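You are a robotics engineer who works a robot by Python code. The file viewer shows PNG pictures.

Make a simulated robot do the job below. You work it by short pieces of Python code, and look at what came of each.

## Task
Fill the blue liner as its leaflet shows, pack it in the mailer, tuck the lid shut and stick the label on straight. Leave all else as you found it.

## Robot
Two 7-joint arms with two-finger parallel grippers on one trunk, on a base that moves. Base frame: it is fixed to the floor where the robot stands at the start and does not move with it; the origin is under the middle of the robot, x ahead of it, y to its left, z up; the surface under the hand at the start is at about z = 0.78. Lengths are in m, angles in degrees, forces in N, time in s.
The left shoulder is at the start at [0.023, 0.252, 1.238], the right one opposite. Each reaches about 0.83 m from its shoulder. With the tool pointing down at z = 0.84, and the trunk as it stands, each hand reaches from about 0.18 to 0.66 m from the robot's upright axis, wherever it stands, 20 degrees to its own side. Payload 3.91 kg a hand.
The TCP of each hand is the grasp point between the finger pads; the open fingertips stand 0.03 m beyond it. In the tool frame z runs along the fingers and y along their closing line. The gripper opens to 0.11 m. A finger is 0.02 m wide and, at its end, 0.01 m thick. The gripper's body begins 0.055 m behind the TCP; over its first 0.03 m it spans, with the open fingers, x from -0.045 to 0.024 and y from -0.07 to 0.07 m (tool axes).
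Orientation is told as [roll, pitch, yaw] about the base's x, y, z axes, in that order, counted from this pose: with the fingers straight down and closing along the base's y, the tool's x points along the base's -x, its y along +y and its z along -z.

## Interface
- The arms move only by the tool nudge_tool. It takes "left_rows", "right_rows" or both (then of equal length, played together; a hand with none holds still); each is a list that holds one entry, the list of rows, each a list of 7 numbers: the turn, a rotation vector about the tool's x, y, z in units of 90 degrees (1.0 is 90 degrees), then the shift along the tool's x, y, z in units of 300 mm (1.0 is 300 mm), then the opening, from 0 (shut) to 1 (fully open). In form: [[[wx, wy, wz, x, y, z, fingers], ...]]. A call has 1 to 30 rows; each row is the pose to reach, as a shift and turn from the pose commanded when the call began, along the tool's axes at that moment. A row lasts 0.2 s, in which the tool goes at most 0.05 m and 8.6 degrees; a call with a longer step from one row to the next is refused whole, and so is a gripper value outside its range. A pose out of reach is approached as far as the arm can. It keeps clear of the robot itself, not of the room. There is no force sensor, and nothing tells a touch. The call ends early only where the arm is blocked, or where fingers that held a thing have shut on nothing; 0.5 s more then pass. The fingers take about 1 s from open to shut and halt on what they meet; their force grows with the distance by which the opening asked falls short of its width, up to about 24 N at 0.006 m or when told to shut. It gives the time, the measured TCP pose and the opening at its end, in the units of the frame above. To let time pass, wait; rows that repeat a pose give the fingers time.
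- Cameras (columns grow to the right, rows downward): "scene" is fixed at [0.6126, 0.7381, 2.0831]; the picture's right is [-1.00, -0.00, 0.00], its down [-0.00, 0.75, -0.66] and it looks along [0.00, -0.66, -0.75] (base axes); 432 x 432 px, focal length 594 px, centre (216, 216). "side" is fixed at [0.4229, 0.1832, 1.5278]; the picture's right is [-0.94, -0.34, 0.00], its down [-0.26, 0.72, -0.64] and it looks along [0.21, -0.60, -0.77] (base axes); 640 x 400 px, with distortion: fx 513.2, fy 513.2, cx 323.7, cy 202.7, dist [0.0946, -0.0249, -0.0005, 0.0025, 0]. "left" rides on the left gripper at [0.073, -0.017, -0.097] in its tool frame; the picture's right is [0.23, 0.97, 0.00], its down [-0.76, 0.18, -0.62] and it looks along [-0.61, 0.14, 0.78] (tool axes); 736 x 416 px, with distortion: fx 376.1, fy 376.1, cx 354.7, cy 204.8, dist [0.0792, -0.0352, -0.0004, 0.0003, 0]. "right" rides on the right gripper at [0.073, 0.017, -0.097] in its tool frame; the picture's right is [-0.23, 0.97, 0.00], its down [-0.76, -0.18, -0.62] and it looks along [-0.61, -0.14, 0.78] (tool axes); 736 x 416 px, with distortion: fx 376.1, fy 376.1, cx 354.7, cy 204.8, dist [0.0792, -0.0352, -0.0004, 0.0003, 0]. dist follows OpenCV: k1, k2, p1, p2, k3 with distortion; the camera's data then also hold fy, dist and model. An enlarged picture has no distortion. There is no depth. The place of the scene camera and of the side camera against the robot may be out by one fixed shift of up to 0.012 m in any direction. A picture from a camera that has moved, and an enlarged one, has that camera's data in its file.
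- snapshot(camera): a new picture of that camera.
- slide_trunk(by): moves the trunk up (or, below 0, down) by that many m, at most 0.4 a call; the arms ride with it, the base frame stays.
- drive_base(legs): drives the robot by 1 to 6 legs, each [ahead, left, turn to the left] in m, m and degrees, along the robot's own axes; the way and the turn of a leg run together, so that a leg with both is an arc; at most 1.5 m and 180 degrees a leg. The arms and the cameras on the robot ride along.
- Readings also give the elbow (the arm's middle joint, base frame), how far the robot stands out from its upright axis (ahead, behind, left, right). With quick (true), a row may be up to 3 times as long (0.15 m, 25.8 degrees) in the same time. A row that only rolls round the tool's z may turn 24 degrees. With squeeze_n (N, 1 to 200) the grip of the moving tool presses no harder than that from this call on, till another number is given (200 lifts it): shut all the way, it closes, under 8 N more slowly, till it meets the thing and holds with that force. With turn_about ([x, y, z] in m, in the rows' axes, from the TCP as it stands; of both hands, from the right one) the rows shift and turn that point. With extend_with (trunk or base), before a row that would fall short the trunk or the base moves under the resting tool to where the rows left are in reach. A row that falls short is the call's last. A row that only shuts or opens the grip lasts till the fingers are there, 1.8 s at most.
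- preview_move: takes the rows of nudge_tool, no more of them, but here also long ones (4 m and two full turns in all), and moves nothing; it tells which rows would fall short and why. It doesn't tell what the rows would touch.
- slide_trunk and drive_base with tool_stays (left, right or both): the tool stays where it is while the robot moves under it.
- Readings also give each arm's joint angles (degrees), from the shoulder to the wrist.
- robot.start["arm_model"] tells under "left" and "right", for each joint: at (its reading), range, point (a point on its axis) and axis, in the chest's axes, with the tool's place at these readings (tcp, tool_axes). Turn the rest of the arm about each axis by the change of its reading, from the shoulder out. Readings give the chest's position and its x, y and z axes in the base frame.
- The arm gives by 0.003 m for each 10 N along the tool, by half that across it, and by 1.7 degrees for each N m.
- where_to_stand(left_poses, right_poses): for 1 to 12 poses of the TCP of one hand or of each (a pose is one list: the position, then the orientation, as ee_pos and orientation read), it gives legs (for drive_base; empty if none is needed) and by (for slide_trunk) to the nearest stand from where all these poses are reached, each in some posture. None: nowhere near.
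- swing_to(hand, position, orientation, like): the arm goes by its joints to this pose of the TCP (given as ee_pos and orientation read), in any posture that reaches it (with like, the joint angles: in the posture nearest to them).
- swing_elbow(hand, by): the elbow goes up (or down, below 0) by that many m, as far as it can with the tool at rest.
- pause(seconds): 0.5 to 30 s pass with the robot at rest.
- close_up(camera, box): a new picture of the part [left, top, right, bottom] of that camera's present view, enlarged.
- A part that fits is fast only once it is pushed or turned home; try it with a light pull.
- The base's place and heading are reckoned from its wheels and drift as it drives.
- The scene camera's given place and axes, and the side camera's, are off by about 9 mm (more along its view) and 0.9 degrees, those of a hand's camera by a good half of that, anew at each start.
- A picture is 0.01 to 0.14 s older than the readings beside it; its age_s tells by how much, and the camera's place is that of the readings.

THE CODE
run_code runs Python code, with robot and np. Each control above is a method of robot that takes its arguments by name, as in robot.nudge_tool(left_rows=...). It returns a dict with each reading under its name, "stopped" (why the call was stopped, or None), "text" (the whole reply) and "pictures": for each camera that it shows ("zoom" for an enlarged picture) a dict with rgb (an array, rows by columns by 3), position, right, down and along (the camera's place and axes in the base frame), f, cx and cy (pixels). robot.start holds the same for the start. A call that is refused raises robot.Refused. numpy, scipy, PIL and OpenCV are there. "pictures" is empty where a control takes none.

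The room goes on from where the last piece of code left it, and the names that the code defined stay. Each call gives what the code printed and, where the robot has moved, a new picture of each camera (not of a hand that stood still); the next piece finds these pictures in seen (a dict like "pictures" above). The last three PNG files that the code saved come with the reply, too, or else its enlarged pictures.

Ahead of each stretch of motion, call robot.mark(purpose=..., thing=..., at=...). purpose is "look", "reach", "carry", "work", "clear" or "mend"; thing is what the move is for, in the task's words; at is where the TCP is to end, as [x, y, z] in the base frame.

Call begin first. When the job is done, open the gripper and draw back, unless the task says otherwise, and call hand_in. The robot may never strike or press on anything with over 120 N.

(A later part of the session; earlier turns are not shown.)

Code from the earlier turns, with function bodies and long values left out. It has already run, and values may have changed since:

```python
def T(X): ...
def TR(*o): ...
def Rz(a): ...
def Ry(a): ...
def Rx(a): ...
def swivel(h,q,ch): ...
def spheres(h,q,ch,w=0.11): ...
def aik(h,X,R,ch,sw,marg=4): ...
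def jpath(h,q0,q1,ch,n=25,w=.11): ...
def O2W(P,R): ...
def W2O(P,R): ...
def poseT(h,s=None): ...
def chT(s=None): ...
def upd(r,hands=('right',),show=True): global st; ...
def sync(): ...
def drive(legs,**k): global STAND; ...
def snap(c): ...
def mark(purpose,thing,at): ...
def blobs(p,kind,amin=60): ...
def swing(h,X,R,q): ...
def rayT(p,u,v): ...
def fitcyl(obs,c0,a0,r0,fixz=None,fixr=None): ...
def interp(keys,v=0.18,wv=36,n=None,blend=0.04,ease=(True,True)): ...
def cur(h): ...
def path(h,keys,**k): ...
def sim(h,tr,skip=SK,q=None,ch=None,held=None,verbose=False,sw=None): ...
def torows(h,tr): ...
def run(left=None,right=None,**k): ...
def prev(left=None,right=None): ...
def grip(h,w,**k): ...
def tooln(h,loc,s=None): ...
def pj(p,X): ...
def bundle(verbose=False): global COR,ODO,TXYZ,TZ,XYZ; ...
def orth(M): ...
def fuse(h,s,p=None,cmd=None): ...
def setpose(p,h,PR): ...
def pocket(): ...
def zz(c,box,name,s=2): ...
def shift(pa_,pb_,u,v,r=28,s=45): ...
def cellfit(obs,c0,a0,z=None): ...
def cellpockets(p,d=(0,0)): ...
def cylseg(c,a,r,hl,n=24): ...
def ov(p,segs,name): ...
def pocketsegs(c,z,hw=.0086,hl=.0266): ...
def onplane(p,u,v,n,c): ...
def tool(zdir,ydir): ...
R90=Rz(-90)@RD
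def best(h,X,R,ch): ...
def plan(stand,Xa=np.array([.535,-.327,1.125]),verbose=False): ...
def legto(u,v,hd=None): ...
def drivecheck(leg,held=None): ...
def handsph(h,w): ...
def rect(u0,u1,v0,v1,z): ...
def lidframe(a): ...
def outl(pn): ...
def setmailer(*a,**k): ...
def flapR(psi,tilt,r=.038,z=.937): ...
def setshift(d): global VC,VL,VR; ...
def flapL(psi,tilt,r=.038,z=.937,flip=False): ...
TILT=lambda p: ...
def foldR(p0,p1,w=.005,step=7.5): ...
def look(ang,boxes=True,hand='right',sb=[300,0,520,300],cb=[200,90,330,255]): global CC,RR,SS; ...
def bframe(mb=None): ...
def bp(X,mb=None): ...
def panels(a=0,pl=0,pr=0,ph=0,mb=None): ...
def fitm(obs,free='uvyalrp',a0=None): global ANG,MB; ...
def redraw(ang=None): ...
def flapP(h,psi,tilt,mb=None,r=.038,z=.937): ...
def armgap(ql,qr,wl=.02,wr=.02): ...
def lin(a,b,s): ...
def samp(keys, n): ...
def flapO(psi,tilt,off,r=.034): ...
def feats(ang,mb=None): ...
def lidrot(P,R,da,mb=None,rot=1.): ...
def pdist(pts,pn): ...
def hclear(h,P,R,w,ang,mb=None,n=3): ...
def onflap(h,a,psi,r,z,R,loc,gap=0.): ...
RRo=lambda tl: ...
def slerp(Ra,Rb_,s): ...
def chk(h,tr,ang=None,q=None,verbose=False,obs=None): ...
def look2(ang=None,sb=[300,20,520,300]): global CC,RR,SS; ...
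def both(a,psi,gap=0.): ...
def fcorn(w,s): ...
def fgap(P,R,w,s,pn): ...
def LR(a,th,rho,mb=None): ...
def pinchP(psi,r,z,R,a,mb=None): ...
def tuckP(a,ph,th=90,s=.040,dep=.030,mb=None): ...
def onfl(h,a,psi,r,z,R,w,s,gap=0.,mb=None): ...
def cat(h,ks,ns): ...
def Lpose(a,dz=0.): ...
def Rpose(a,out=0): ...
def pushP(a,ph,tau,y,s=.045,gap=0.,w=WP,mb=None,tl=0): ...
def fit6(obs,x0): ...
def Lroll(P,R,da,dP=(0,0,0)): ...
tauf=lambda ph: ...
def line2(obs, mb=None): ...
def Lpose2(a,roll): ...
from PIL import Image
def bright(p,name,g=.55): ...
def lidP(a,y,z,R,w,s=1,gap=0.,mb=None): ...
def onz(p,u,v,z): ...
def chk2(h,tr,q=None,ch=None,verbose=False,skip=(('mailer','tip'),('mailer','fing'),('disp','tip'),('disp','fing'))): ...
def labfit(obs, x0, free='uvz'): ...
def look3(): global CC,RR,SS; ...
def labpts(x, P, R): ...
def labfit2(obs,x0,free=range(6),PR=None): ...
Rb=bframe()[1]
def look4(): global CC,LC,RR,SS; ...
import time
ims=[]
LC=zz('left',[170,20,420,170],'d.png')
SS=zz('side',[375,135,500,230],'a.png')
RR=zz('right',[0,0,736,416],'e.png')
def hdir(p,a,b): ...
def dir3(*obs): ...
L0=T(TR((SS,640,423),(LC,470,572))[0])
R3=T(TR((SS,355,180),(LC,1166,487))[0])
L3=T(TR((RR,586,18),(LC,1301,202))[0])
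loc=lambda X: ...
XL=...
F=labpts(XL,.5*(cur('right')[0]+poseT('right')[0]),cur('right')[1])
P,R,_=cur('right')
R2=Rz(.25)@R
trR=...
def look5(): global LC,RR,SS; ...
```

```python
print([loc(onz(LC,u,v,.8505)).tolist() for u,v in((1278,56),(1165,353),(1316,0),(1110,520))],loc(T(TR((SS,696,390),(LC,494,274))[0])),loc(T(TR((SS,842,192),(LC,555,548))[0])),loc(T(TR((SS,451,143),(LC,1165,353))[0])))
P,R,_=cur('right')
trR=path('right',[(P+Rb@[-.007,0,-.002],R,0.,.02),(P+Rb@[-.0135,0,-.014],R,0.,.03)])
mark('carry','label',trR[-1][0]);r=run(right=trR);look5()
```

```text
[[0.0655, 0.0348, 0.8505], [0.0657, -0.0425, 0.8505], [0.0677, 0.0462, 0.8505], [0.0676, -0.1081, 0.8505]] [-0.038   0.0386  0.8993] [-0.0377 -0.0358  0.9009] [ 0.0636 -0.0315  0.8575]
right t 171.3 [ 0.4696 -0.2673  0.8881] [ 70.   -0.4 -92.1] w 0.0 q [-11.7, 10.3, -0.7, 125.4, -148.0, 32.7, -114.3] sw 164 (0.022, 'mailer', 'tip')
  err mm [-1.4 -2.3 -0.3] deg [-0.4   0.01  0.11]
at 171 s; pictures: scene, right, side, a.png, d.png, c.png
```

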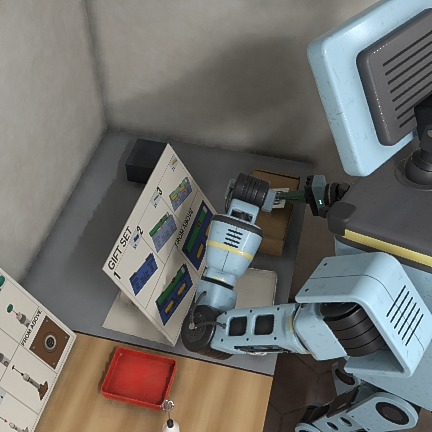

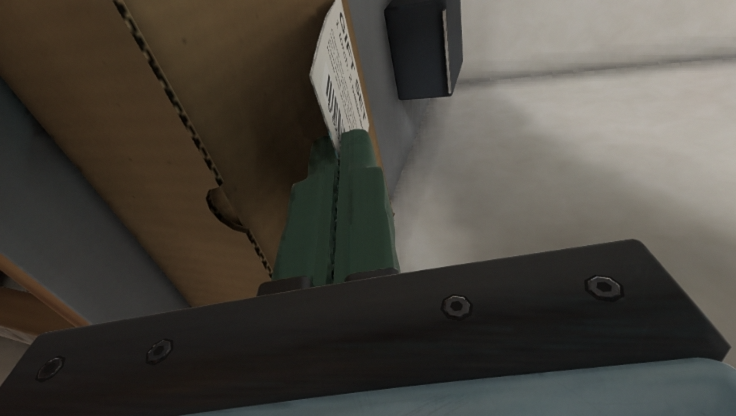

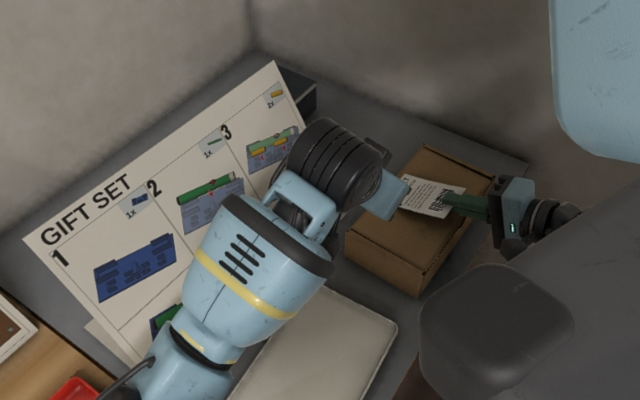

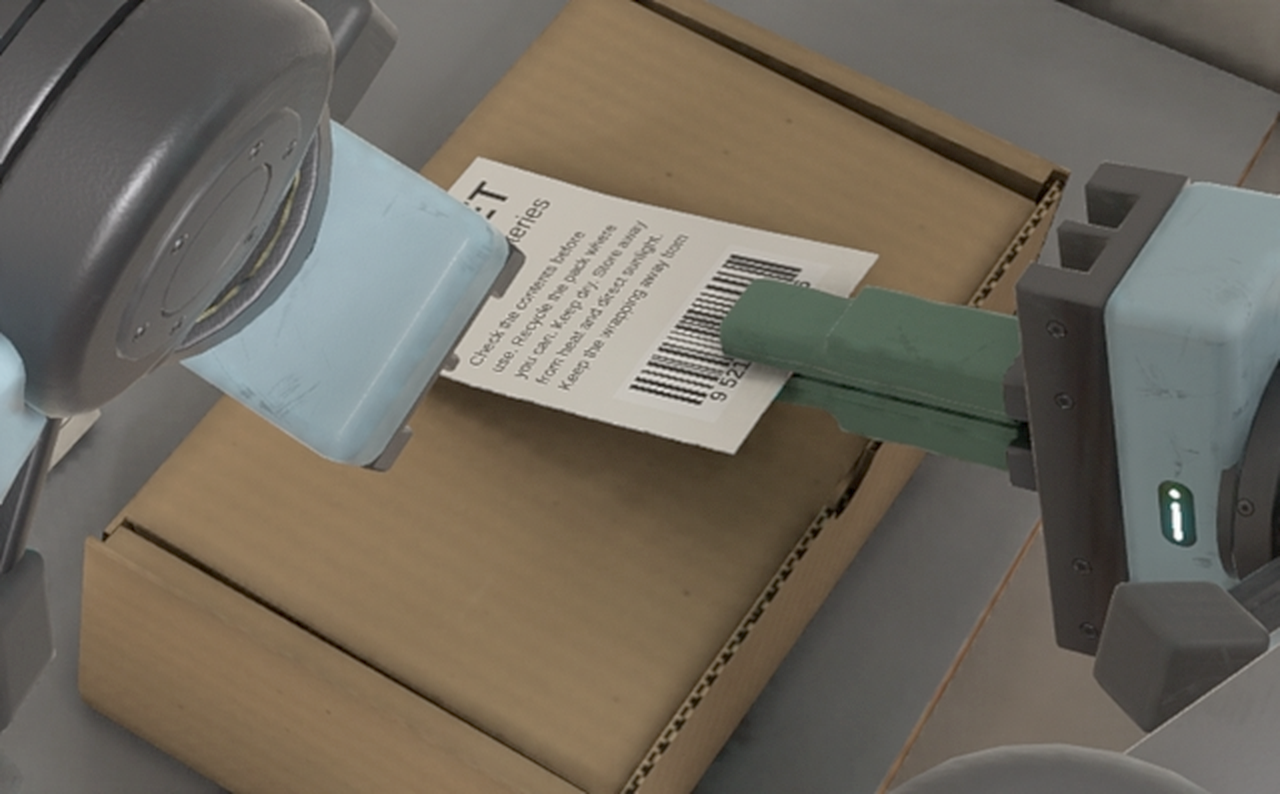

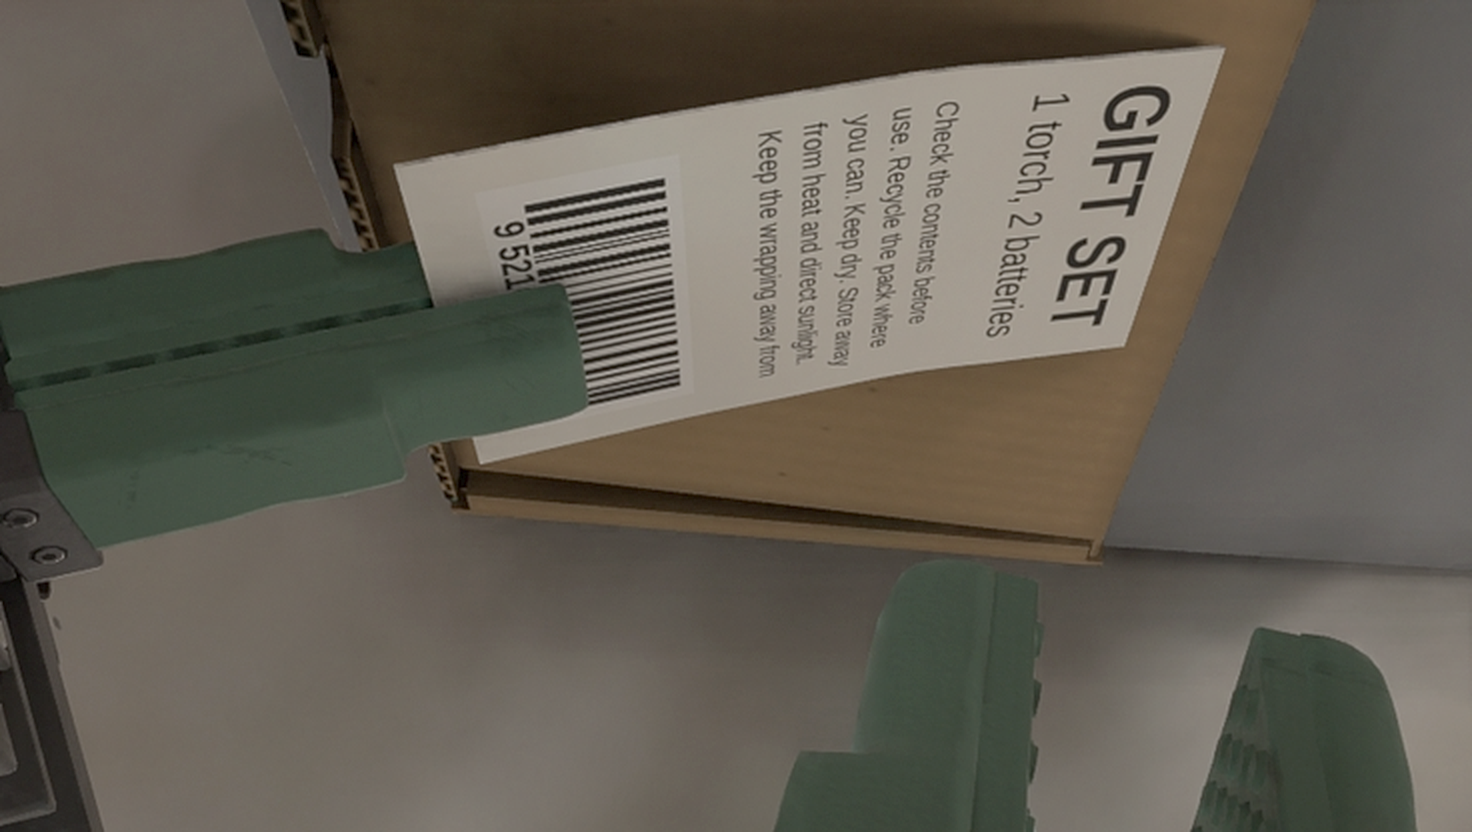

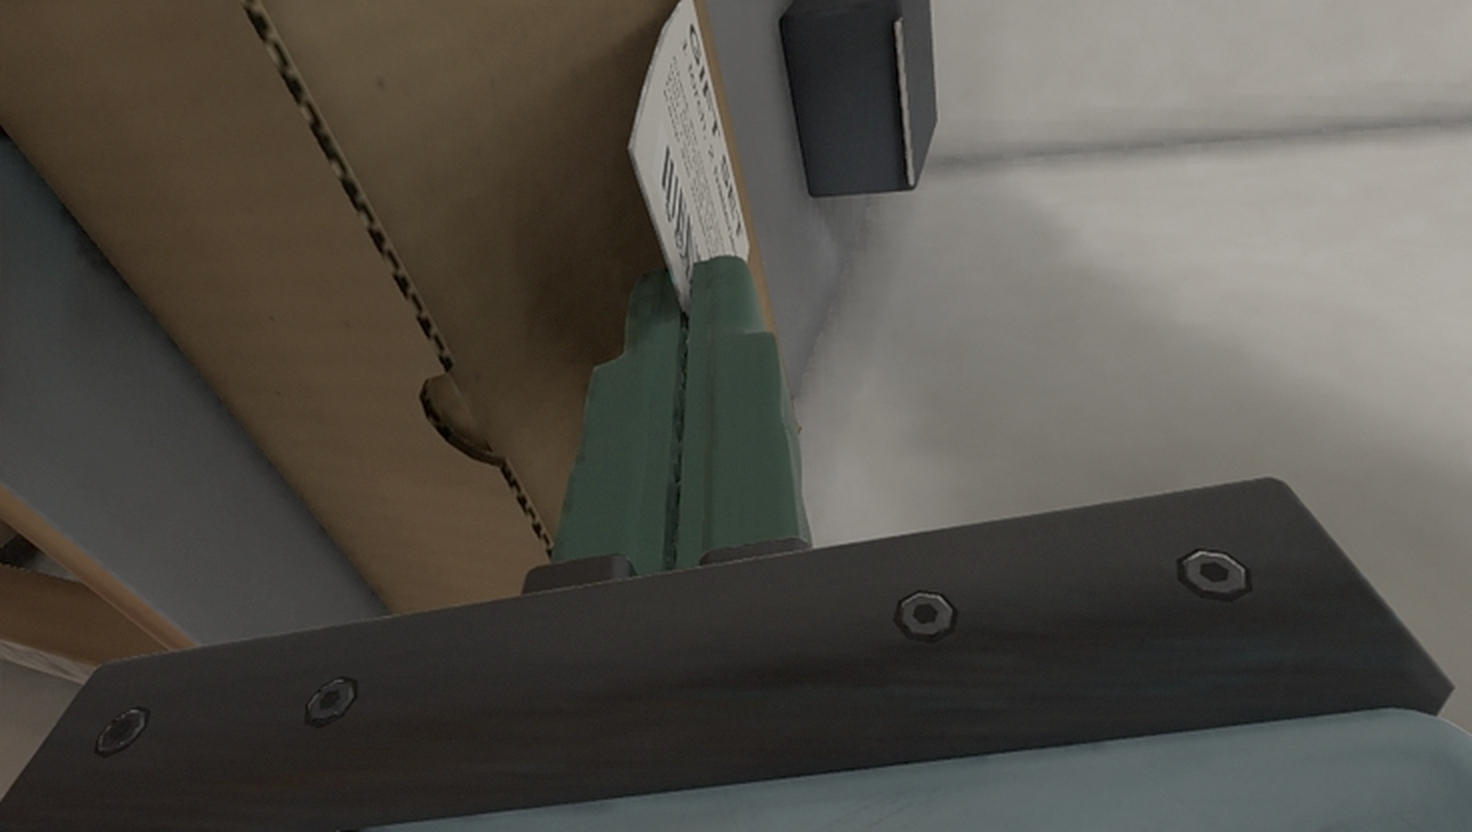

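```python
print(cur('right')); print(cur('left'))
look5()
```

```text
(array([ 0.471 , -0.265 ,  0.8884]), array([[ 0.0384,  0.3418,  0.939 ],
       [ 0.9993, -0.0131, -0.0361],
       [ 0.    ,  0.9397, -0.342 ]]), np.float64(0.0))
(array([ 0.5605, -0.1242,  1.0104]), array([[ 0.1127,  0.9894,  0.0913],
       [ 0.7832, -0.0319, -0.621 ],
       [-0.6115,  0.1415, -0.7785]]), np.float64(0.014))
at 171 s; pictures: a.png, d.png, c.png
```

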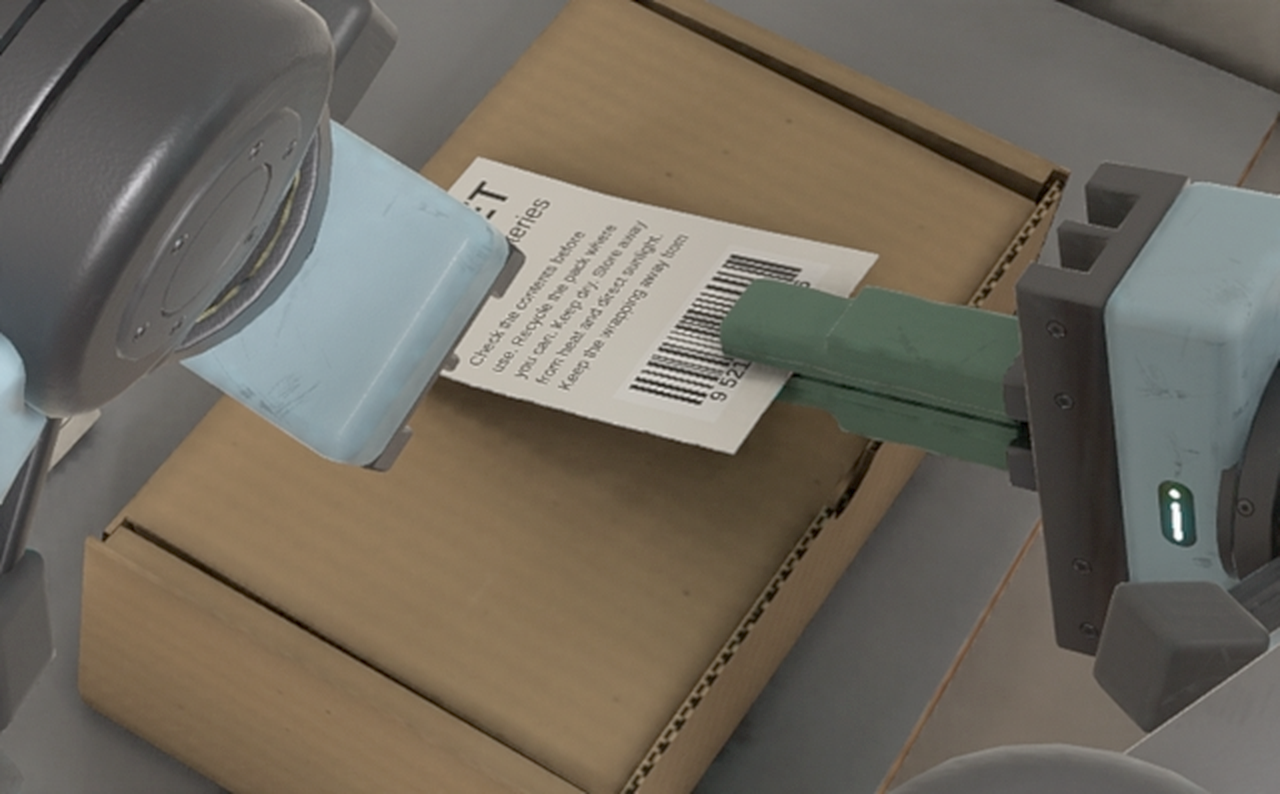

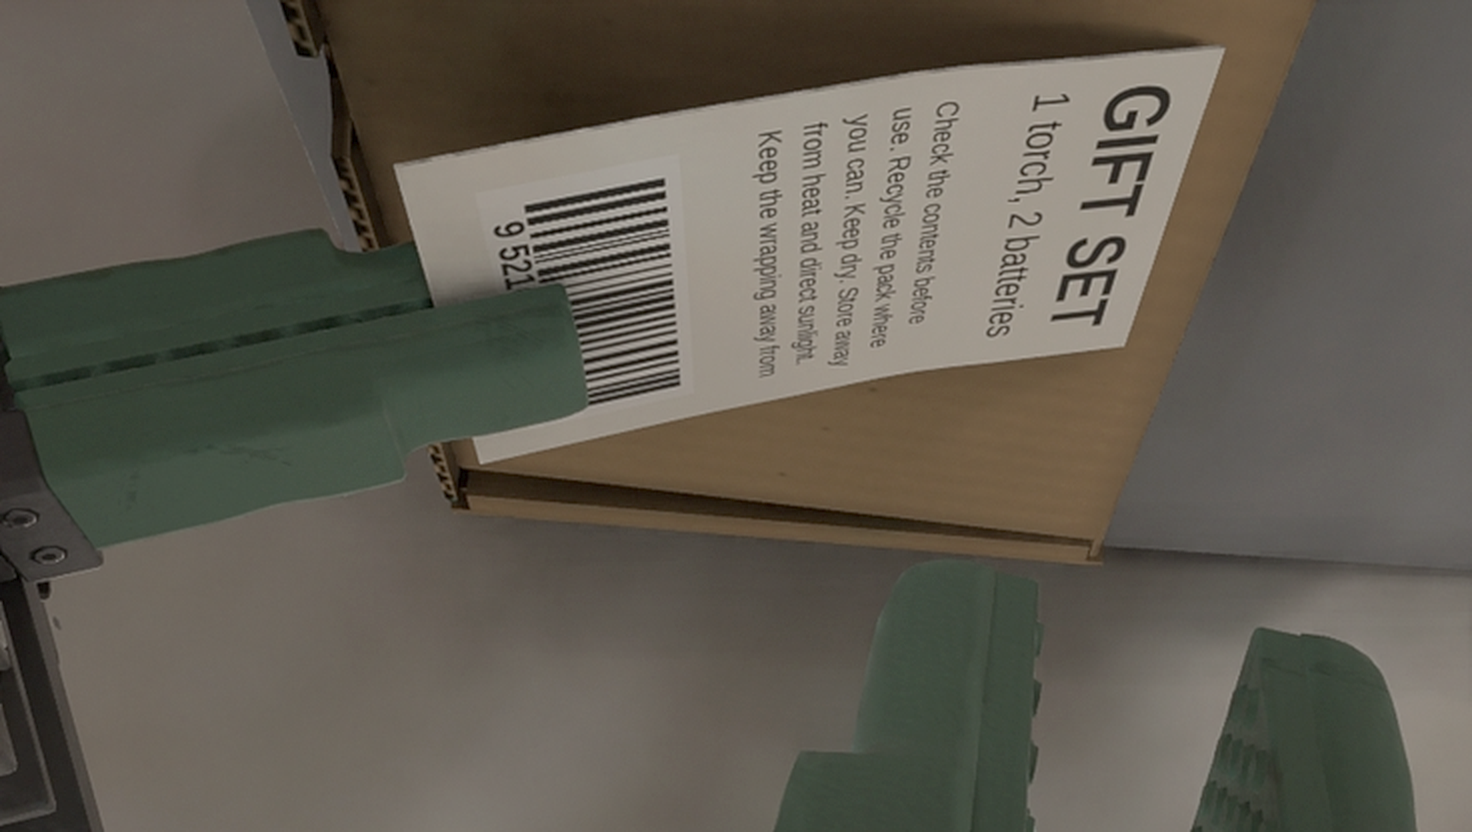

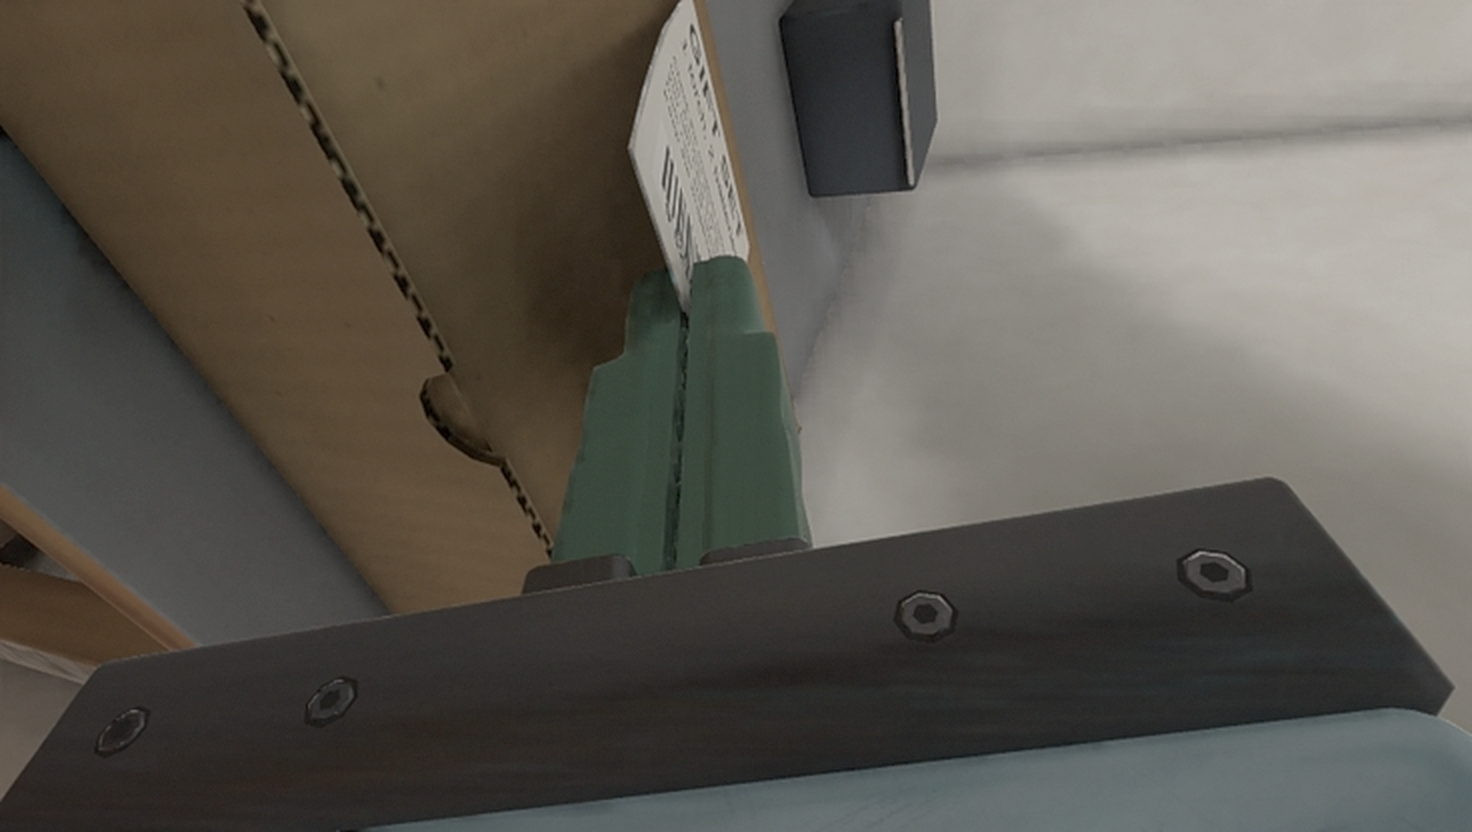

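```python
def lidz(x): return 0.847+(x+.066)/.134*.0035
def pressP(x,y,R,w,gap):
    c=np.vstack([fcorn(w,1)[:4],fcorn(w,-1)[:4]])@R.T
    low=c[c[:,2]<c[:,2].min()+.003].mean(0)
    X=bp([x,y,0]);X[2]=lidz(x)+gap
    return X-np.array([low[0],low[1],c[:,2].min()]),R,w
PR,RRr,_=cur('right')
PR1=PR+Rb@[-.0022,0,0]+[0,0,-.015]
trR=path('right',[(PR1,RRr,0.)],v=.02)
qr=chk2('right',trR)
for ry in(-1.5,-4,-8):
  for rx in (-38,-30,-22):
    R=Rb@Ry(ry)@Rx(rx)@R90
    print('--',ry,rx)
    trL=path('left',[pressP(.042,0,R,.004,.03),pressP(.042,0,R,.004,-.003),pressP(.02,0,R,.004,.012),pressP(.005,0,R,.004,-.003)],v=.12)
    ql=chk2('left',trL)
    print(min(armgap(q,qr[-1],.004,0.) for q in ql),np.round(trL[-1][0],4))
print(np.round(PR1,4),len(trR))
```

```text
right 6 rows; room (0.041, 'mailer', 'carr') 5 q [ -13.   11.   -2.  123. -147.   30. -115.] sw 164
-- -1.5 -38
left 13 rows; room (0.04, 'mailer', 'cam') 12 q [ 56.  -6. -65.  74.  39. -60.  -7.] sw 141
(np.float64(0.025), 'fing', 'tip') [ 0.5374 -0.2582  0.8756]
-- -1.5 -30
left 13 rows; room (0.056, 'mailer', 'carr') 12 q [ 60. -10. -66.  69.  40. -67.  -5.] sw 138
(np.float64(0.024), 'fing', 'tip') [ 0.5372 -0.2623  0.8768]
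-- -1.5 -22
left 13 rows; room (0.06, 'mailer', 'carr') 12 q [ 64. -15. -68.  61.  42. -73.  -5.] sw 136
(np.float64(0.024), 'fing', 'tip') [ 0.5371 -0.2666  0.8774]
-- -4 -38
left 13 rows; room (0.039, 'mailer', 'cam') 12 q [ 55.  -6. -66.  75.  36. -60.  -6.] sw 140
(np.float64(0.023), 'fing', 'tip') [ 0.5362 -0.2582  0.8756]
-- -4 -30
left 13 rows; room (0.056, 'mailer', 'carr') 12 q [ 59. -10. -68.  70.  37. -67.  -4.] sw 138
(np.float64(0.023), 'fing', 'tip') [ 0.5359 -0.2623  0.8768]
-- -4 -22
left 13 rows; room (0.059, 'mailer', 'carr') 12 q [ 63. -14. -69.  63.  39. -73.  -4.] sw 136
(np.float64(0.022), 'fing', 'tip') [ 0.5357 -0.2665  0.8774]
-- -8 -38
left 13 rows; room (0.037, 'mailer', 'cam') 12 q [ 55.  -5. -67.  76.  32. -60.  -4.] sw 139
(np.float64(0.024), 'fing', 'tip') [ 0.5378 -0.2583  0.8755]
-- -8 -30
left 13 rows; room (0.054, 'mailer', 'cam') 12 q [ 59.  -9. -69.  71.  33. -67.  -3.] sw 137
(np.float64(0.024), 'fing', 'tip') [ 0.5374 -0.2624  0.8767]
-- -8 -22
left 13 rows; room (0.058, 'mailer', 'carr') 12 q [ 63. -14. -71.  64.  35. -73.  -2.] sw 135
(np.float64(0.023), 'fing', 'tip') [ 0.5372 -0.2667  0.8773]
[ 0.4688 -0.2649  0.8734] 6
at 171 s; pictures: none, as the robot has not moved
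```

```python
RP=Rb@Ry(-1.5)@Rx(-30)@R90
trL=path('left',[pressP(.042,0,RP,0.,.025)],v=.12)
trR=path('right',[(PR1,RRr,0.)],v=.015)
ql=chk2('left',trL);qr=chk2('right',trR);print(len(trL),len(trR))
mark('carry','label',PR1)
r=run(left=trL,right=trR);print(r['stopped'])
def look6():
    global RR,SS,LC
    LC=zz('left',[150,0,560,260],'d.png');SS=zz('side',[360,150,500,270],'a.png');RR=zz('right',[150,0,500,280],'c.png');bright(SS,'a.png',.7);bright(LC,'d.png',.7);bright(RR,'c.png',.7)
look6()
```

```text
left 10 rows; room (0.061, 'tall', 'up') 0 q [ 64. -10. -63.  66.  44. -69.  -9.] sw 137
right 8 rows; room (0.041, 'mailer', 'carr') 6 q [ -13.   11.   -2.  123. -147.   30. -115.] sw 164
10 8
left t 173.6 [ 0.5726 -0.264   0.9045] [  1.5 -29.6 -93. ] w 0.0001 q [64.2, -10.0, -62.9, 65.2, 44.4, -69.2, -9.9] sw 138 (0.029, 'mailer', 'tip')
right t 173.6 [ 0.4682 -0.2674  0.873 ] [ 70.   -0.4 -92.1] w 0.0 q [-12.3, 11.2, -1.5, 123.0, -146.9, 29.6, -115.3] sw 163 (0.007, 'mailer', 'tip')
  err mm [-1.6 -0.4 -1.2] deg [ 0.4   0.18 -0.24]
  err mm [-0.6 -2.5 -0.4] deg [-0.4   0.01  0.11]
None
at 174 s; pictures: scene, right, left, side, a.png, d.png, c.png
```

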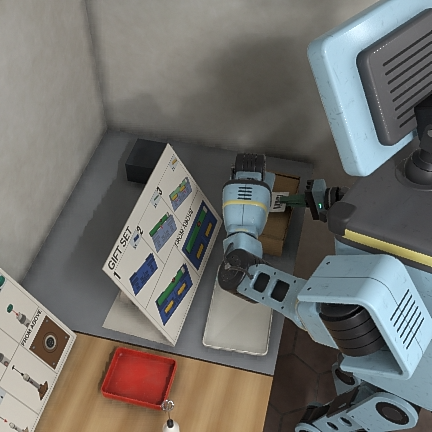

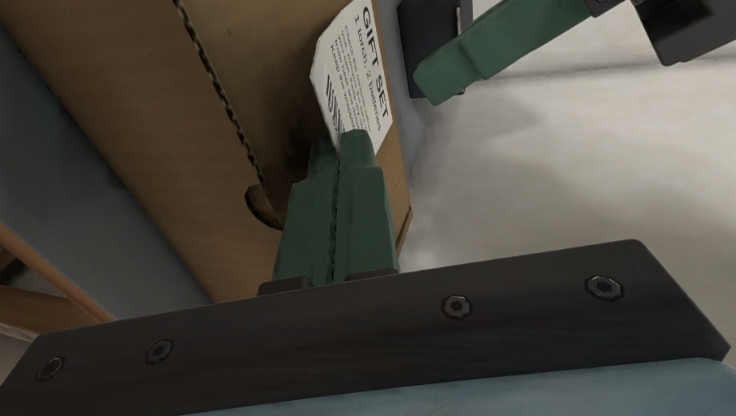

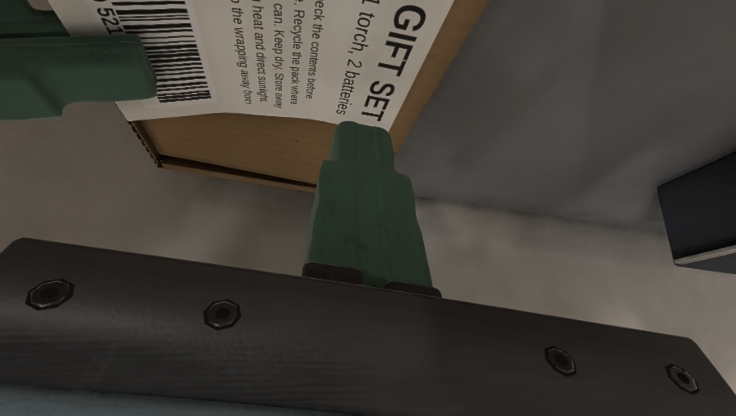

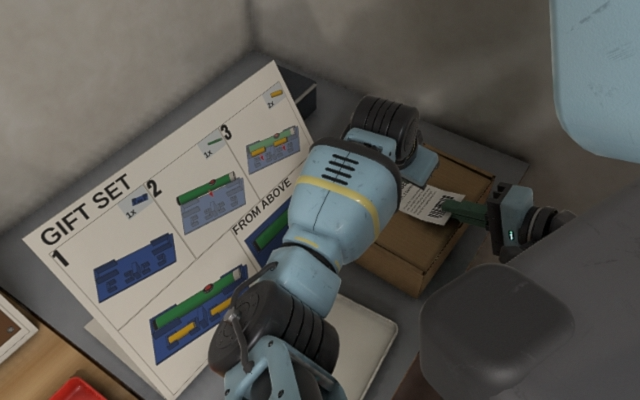

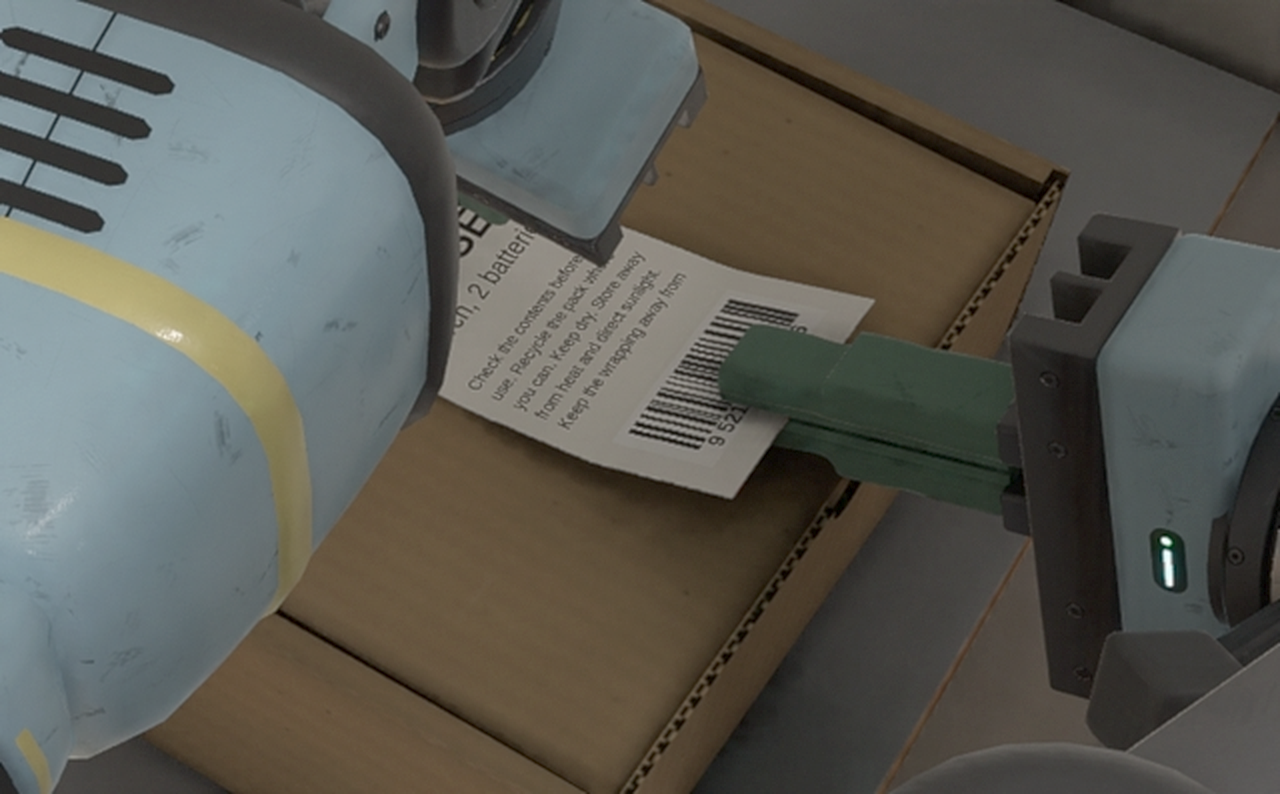

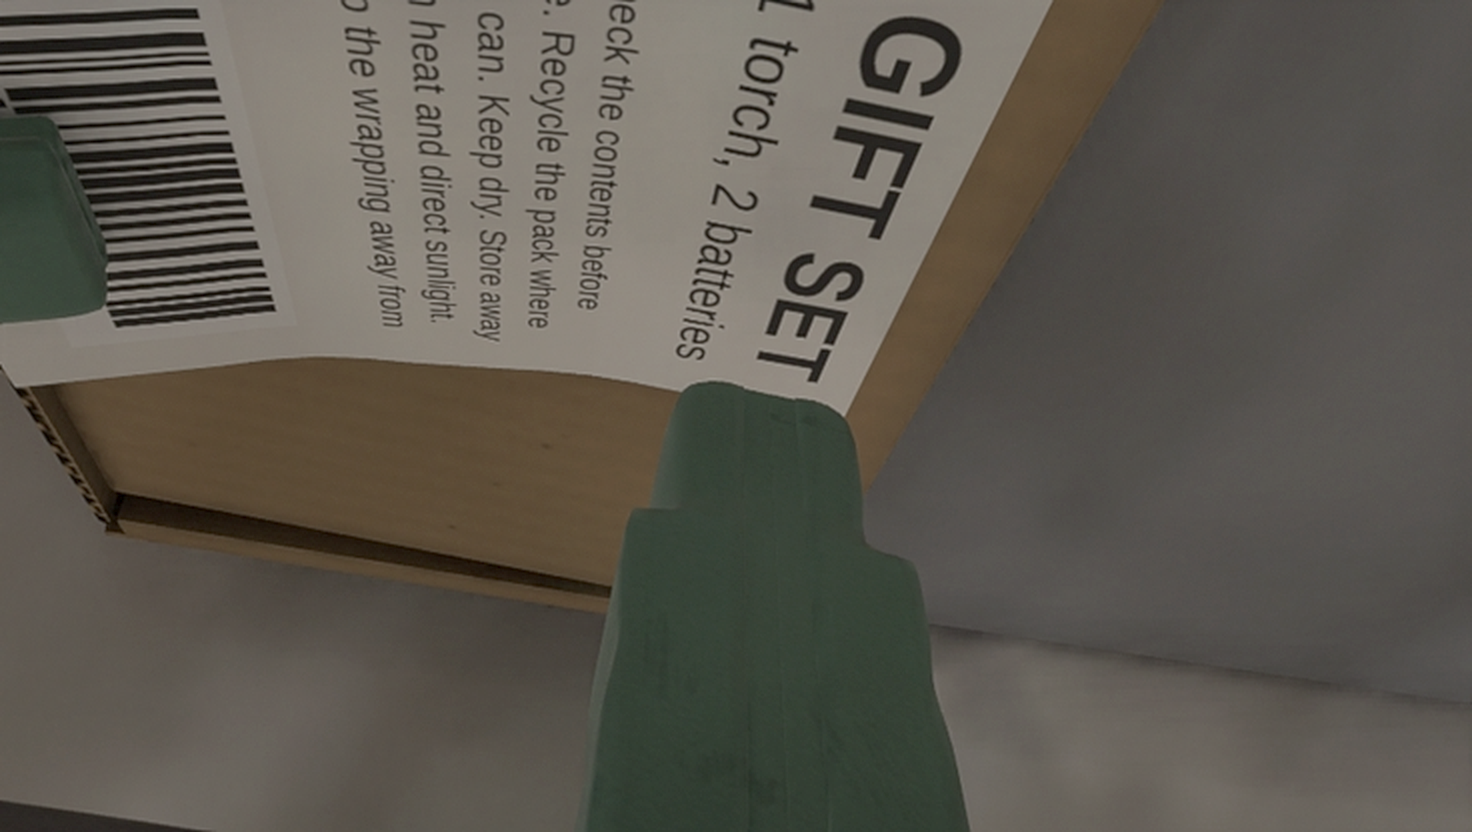

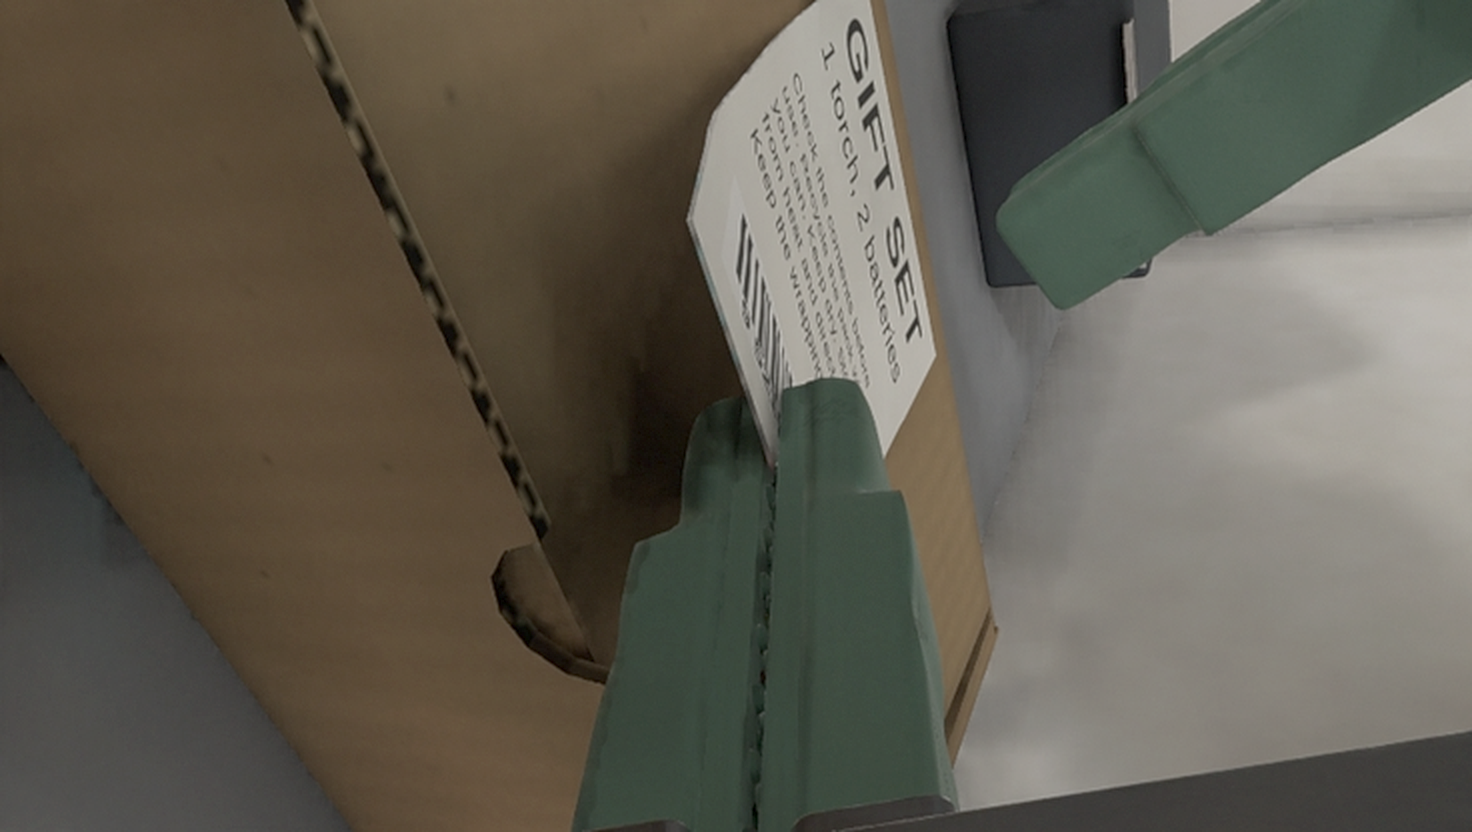

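```python
print('label far edge',hdir(LC,(1052,0),(846,415)),'hinge edge',hdir(LC,(1164,0),(865,488)))
for a in[(1052,0),(846,415),(1164,0),(865,488),(595,375)]: print(loc(onz(LC,*a,.8505)))
print('R label',hdir(RR,(869,0),(936,357)),'hinge',hdir(RR,(886,0),(992,605)))
print('side: near edge',hdir(SS,(874,298),(733,498)),'front rim',hdir(SS,(1064,175),(632,792)))
```

```text
label far edge -1.51 hinge edge -2.24
[0.0584 0.0346 0.8505]
[ 0.059  -0.0389  0.8505]
[0.0682 0.0373 0.8505]
[ 0.0678 -0.0587  0.8505]
[ 0.0215 -0.0407  0.8505]
R label -1.12 hinge -1.85
side: near edge -1.06 front rim -1.66
at 174 s; pictures: none, as the robot has not moved
```

```python
C=bp([.02,0,0]);dR=Rz(-.6)
PR2=C+dR@(PR1-C);RR2=dR@RRr
trR=path('right',[(PR2,RR2,0.)],v=.01)
trL=path('left',[pressP(.040,-.001,RP,0.,.006)+(.04,),pressP(.040,-.001,RP,0.,-.002)+(.01,)],v=.04)
print(len(trL),len(trR),np.round(PR2,4))
mark('work','label',trL[-1][0])
r=run(left=trL,right=trR);print(r['stopped']);print(r['text'][:400])
look6()
```

```text
9 3 [ 0.4689 -0.2641  0.8734]
left t 175.5 [ 0.5704 -0.265   0.8829] [  1.8 -30.  -93.1] w 0.0001 q [62.4, -10.4, -63.7, 62.6, 43.4, -66.1, -11.2] sw 138 (0.005, 'mailer', 'tip')
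right t 175.5 [ 0.469  -0.267   0.8721] [ 70.   -0.2 -92.7] w 0.0 q [-12.5, 10.2, -1.4, 123.1, -147.7, 29.6, -115.2] sw 164 (0.007, 'mailer', 'tip')
  err mm [-1.8 -0.4  4.3] deg [-0.01 -0.06 -0.19]
  err mm [ 0.2 -2.9 -1.3] deg [-0.2   0.01  0.11]
None
t: 175.5
left_ee_pos: [0.4782, -0.4012, 0.8829]
left_orientation: [1.8, -30.0, -108.8]
left_grip_width: 0.0001
left_joint angles: [62.4, -10.4, -63.7, 62.6, 43.4, -66.1, -11.2]
left_elbow: [0.5271, -0.0024, 1.0412]
right_ee_pos: [0.3801, -0.3757, 0.8721]
right_orientation: [70.0, -0.2, -108.4]
right_grip_width: 0.0
right_joint angles: [-12.5, 10.2, -1.4, 123.1, -147.7, 29.6, -115.2]
right_elbow: [
at 176 s; pictures: scene, left, side, a.png, d.png, c.png
```

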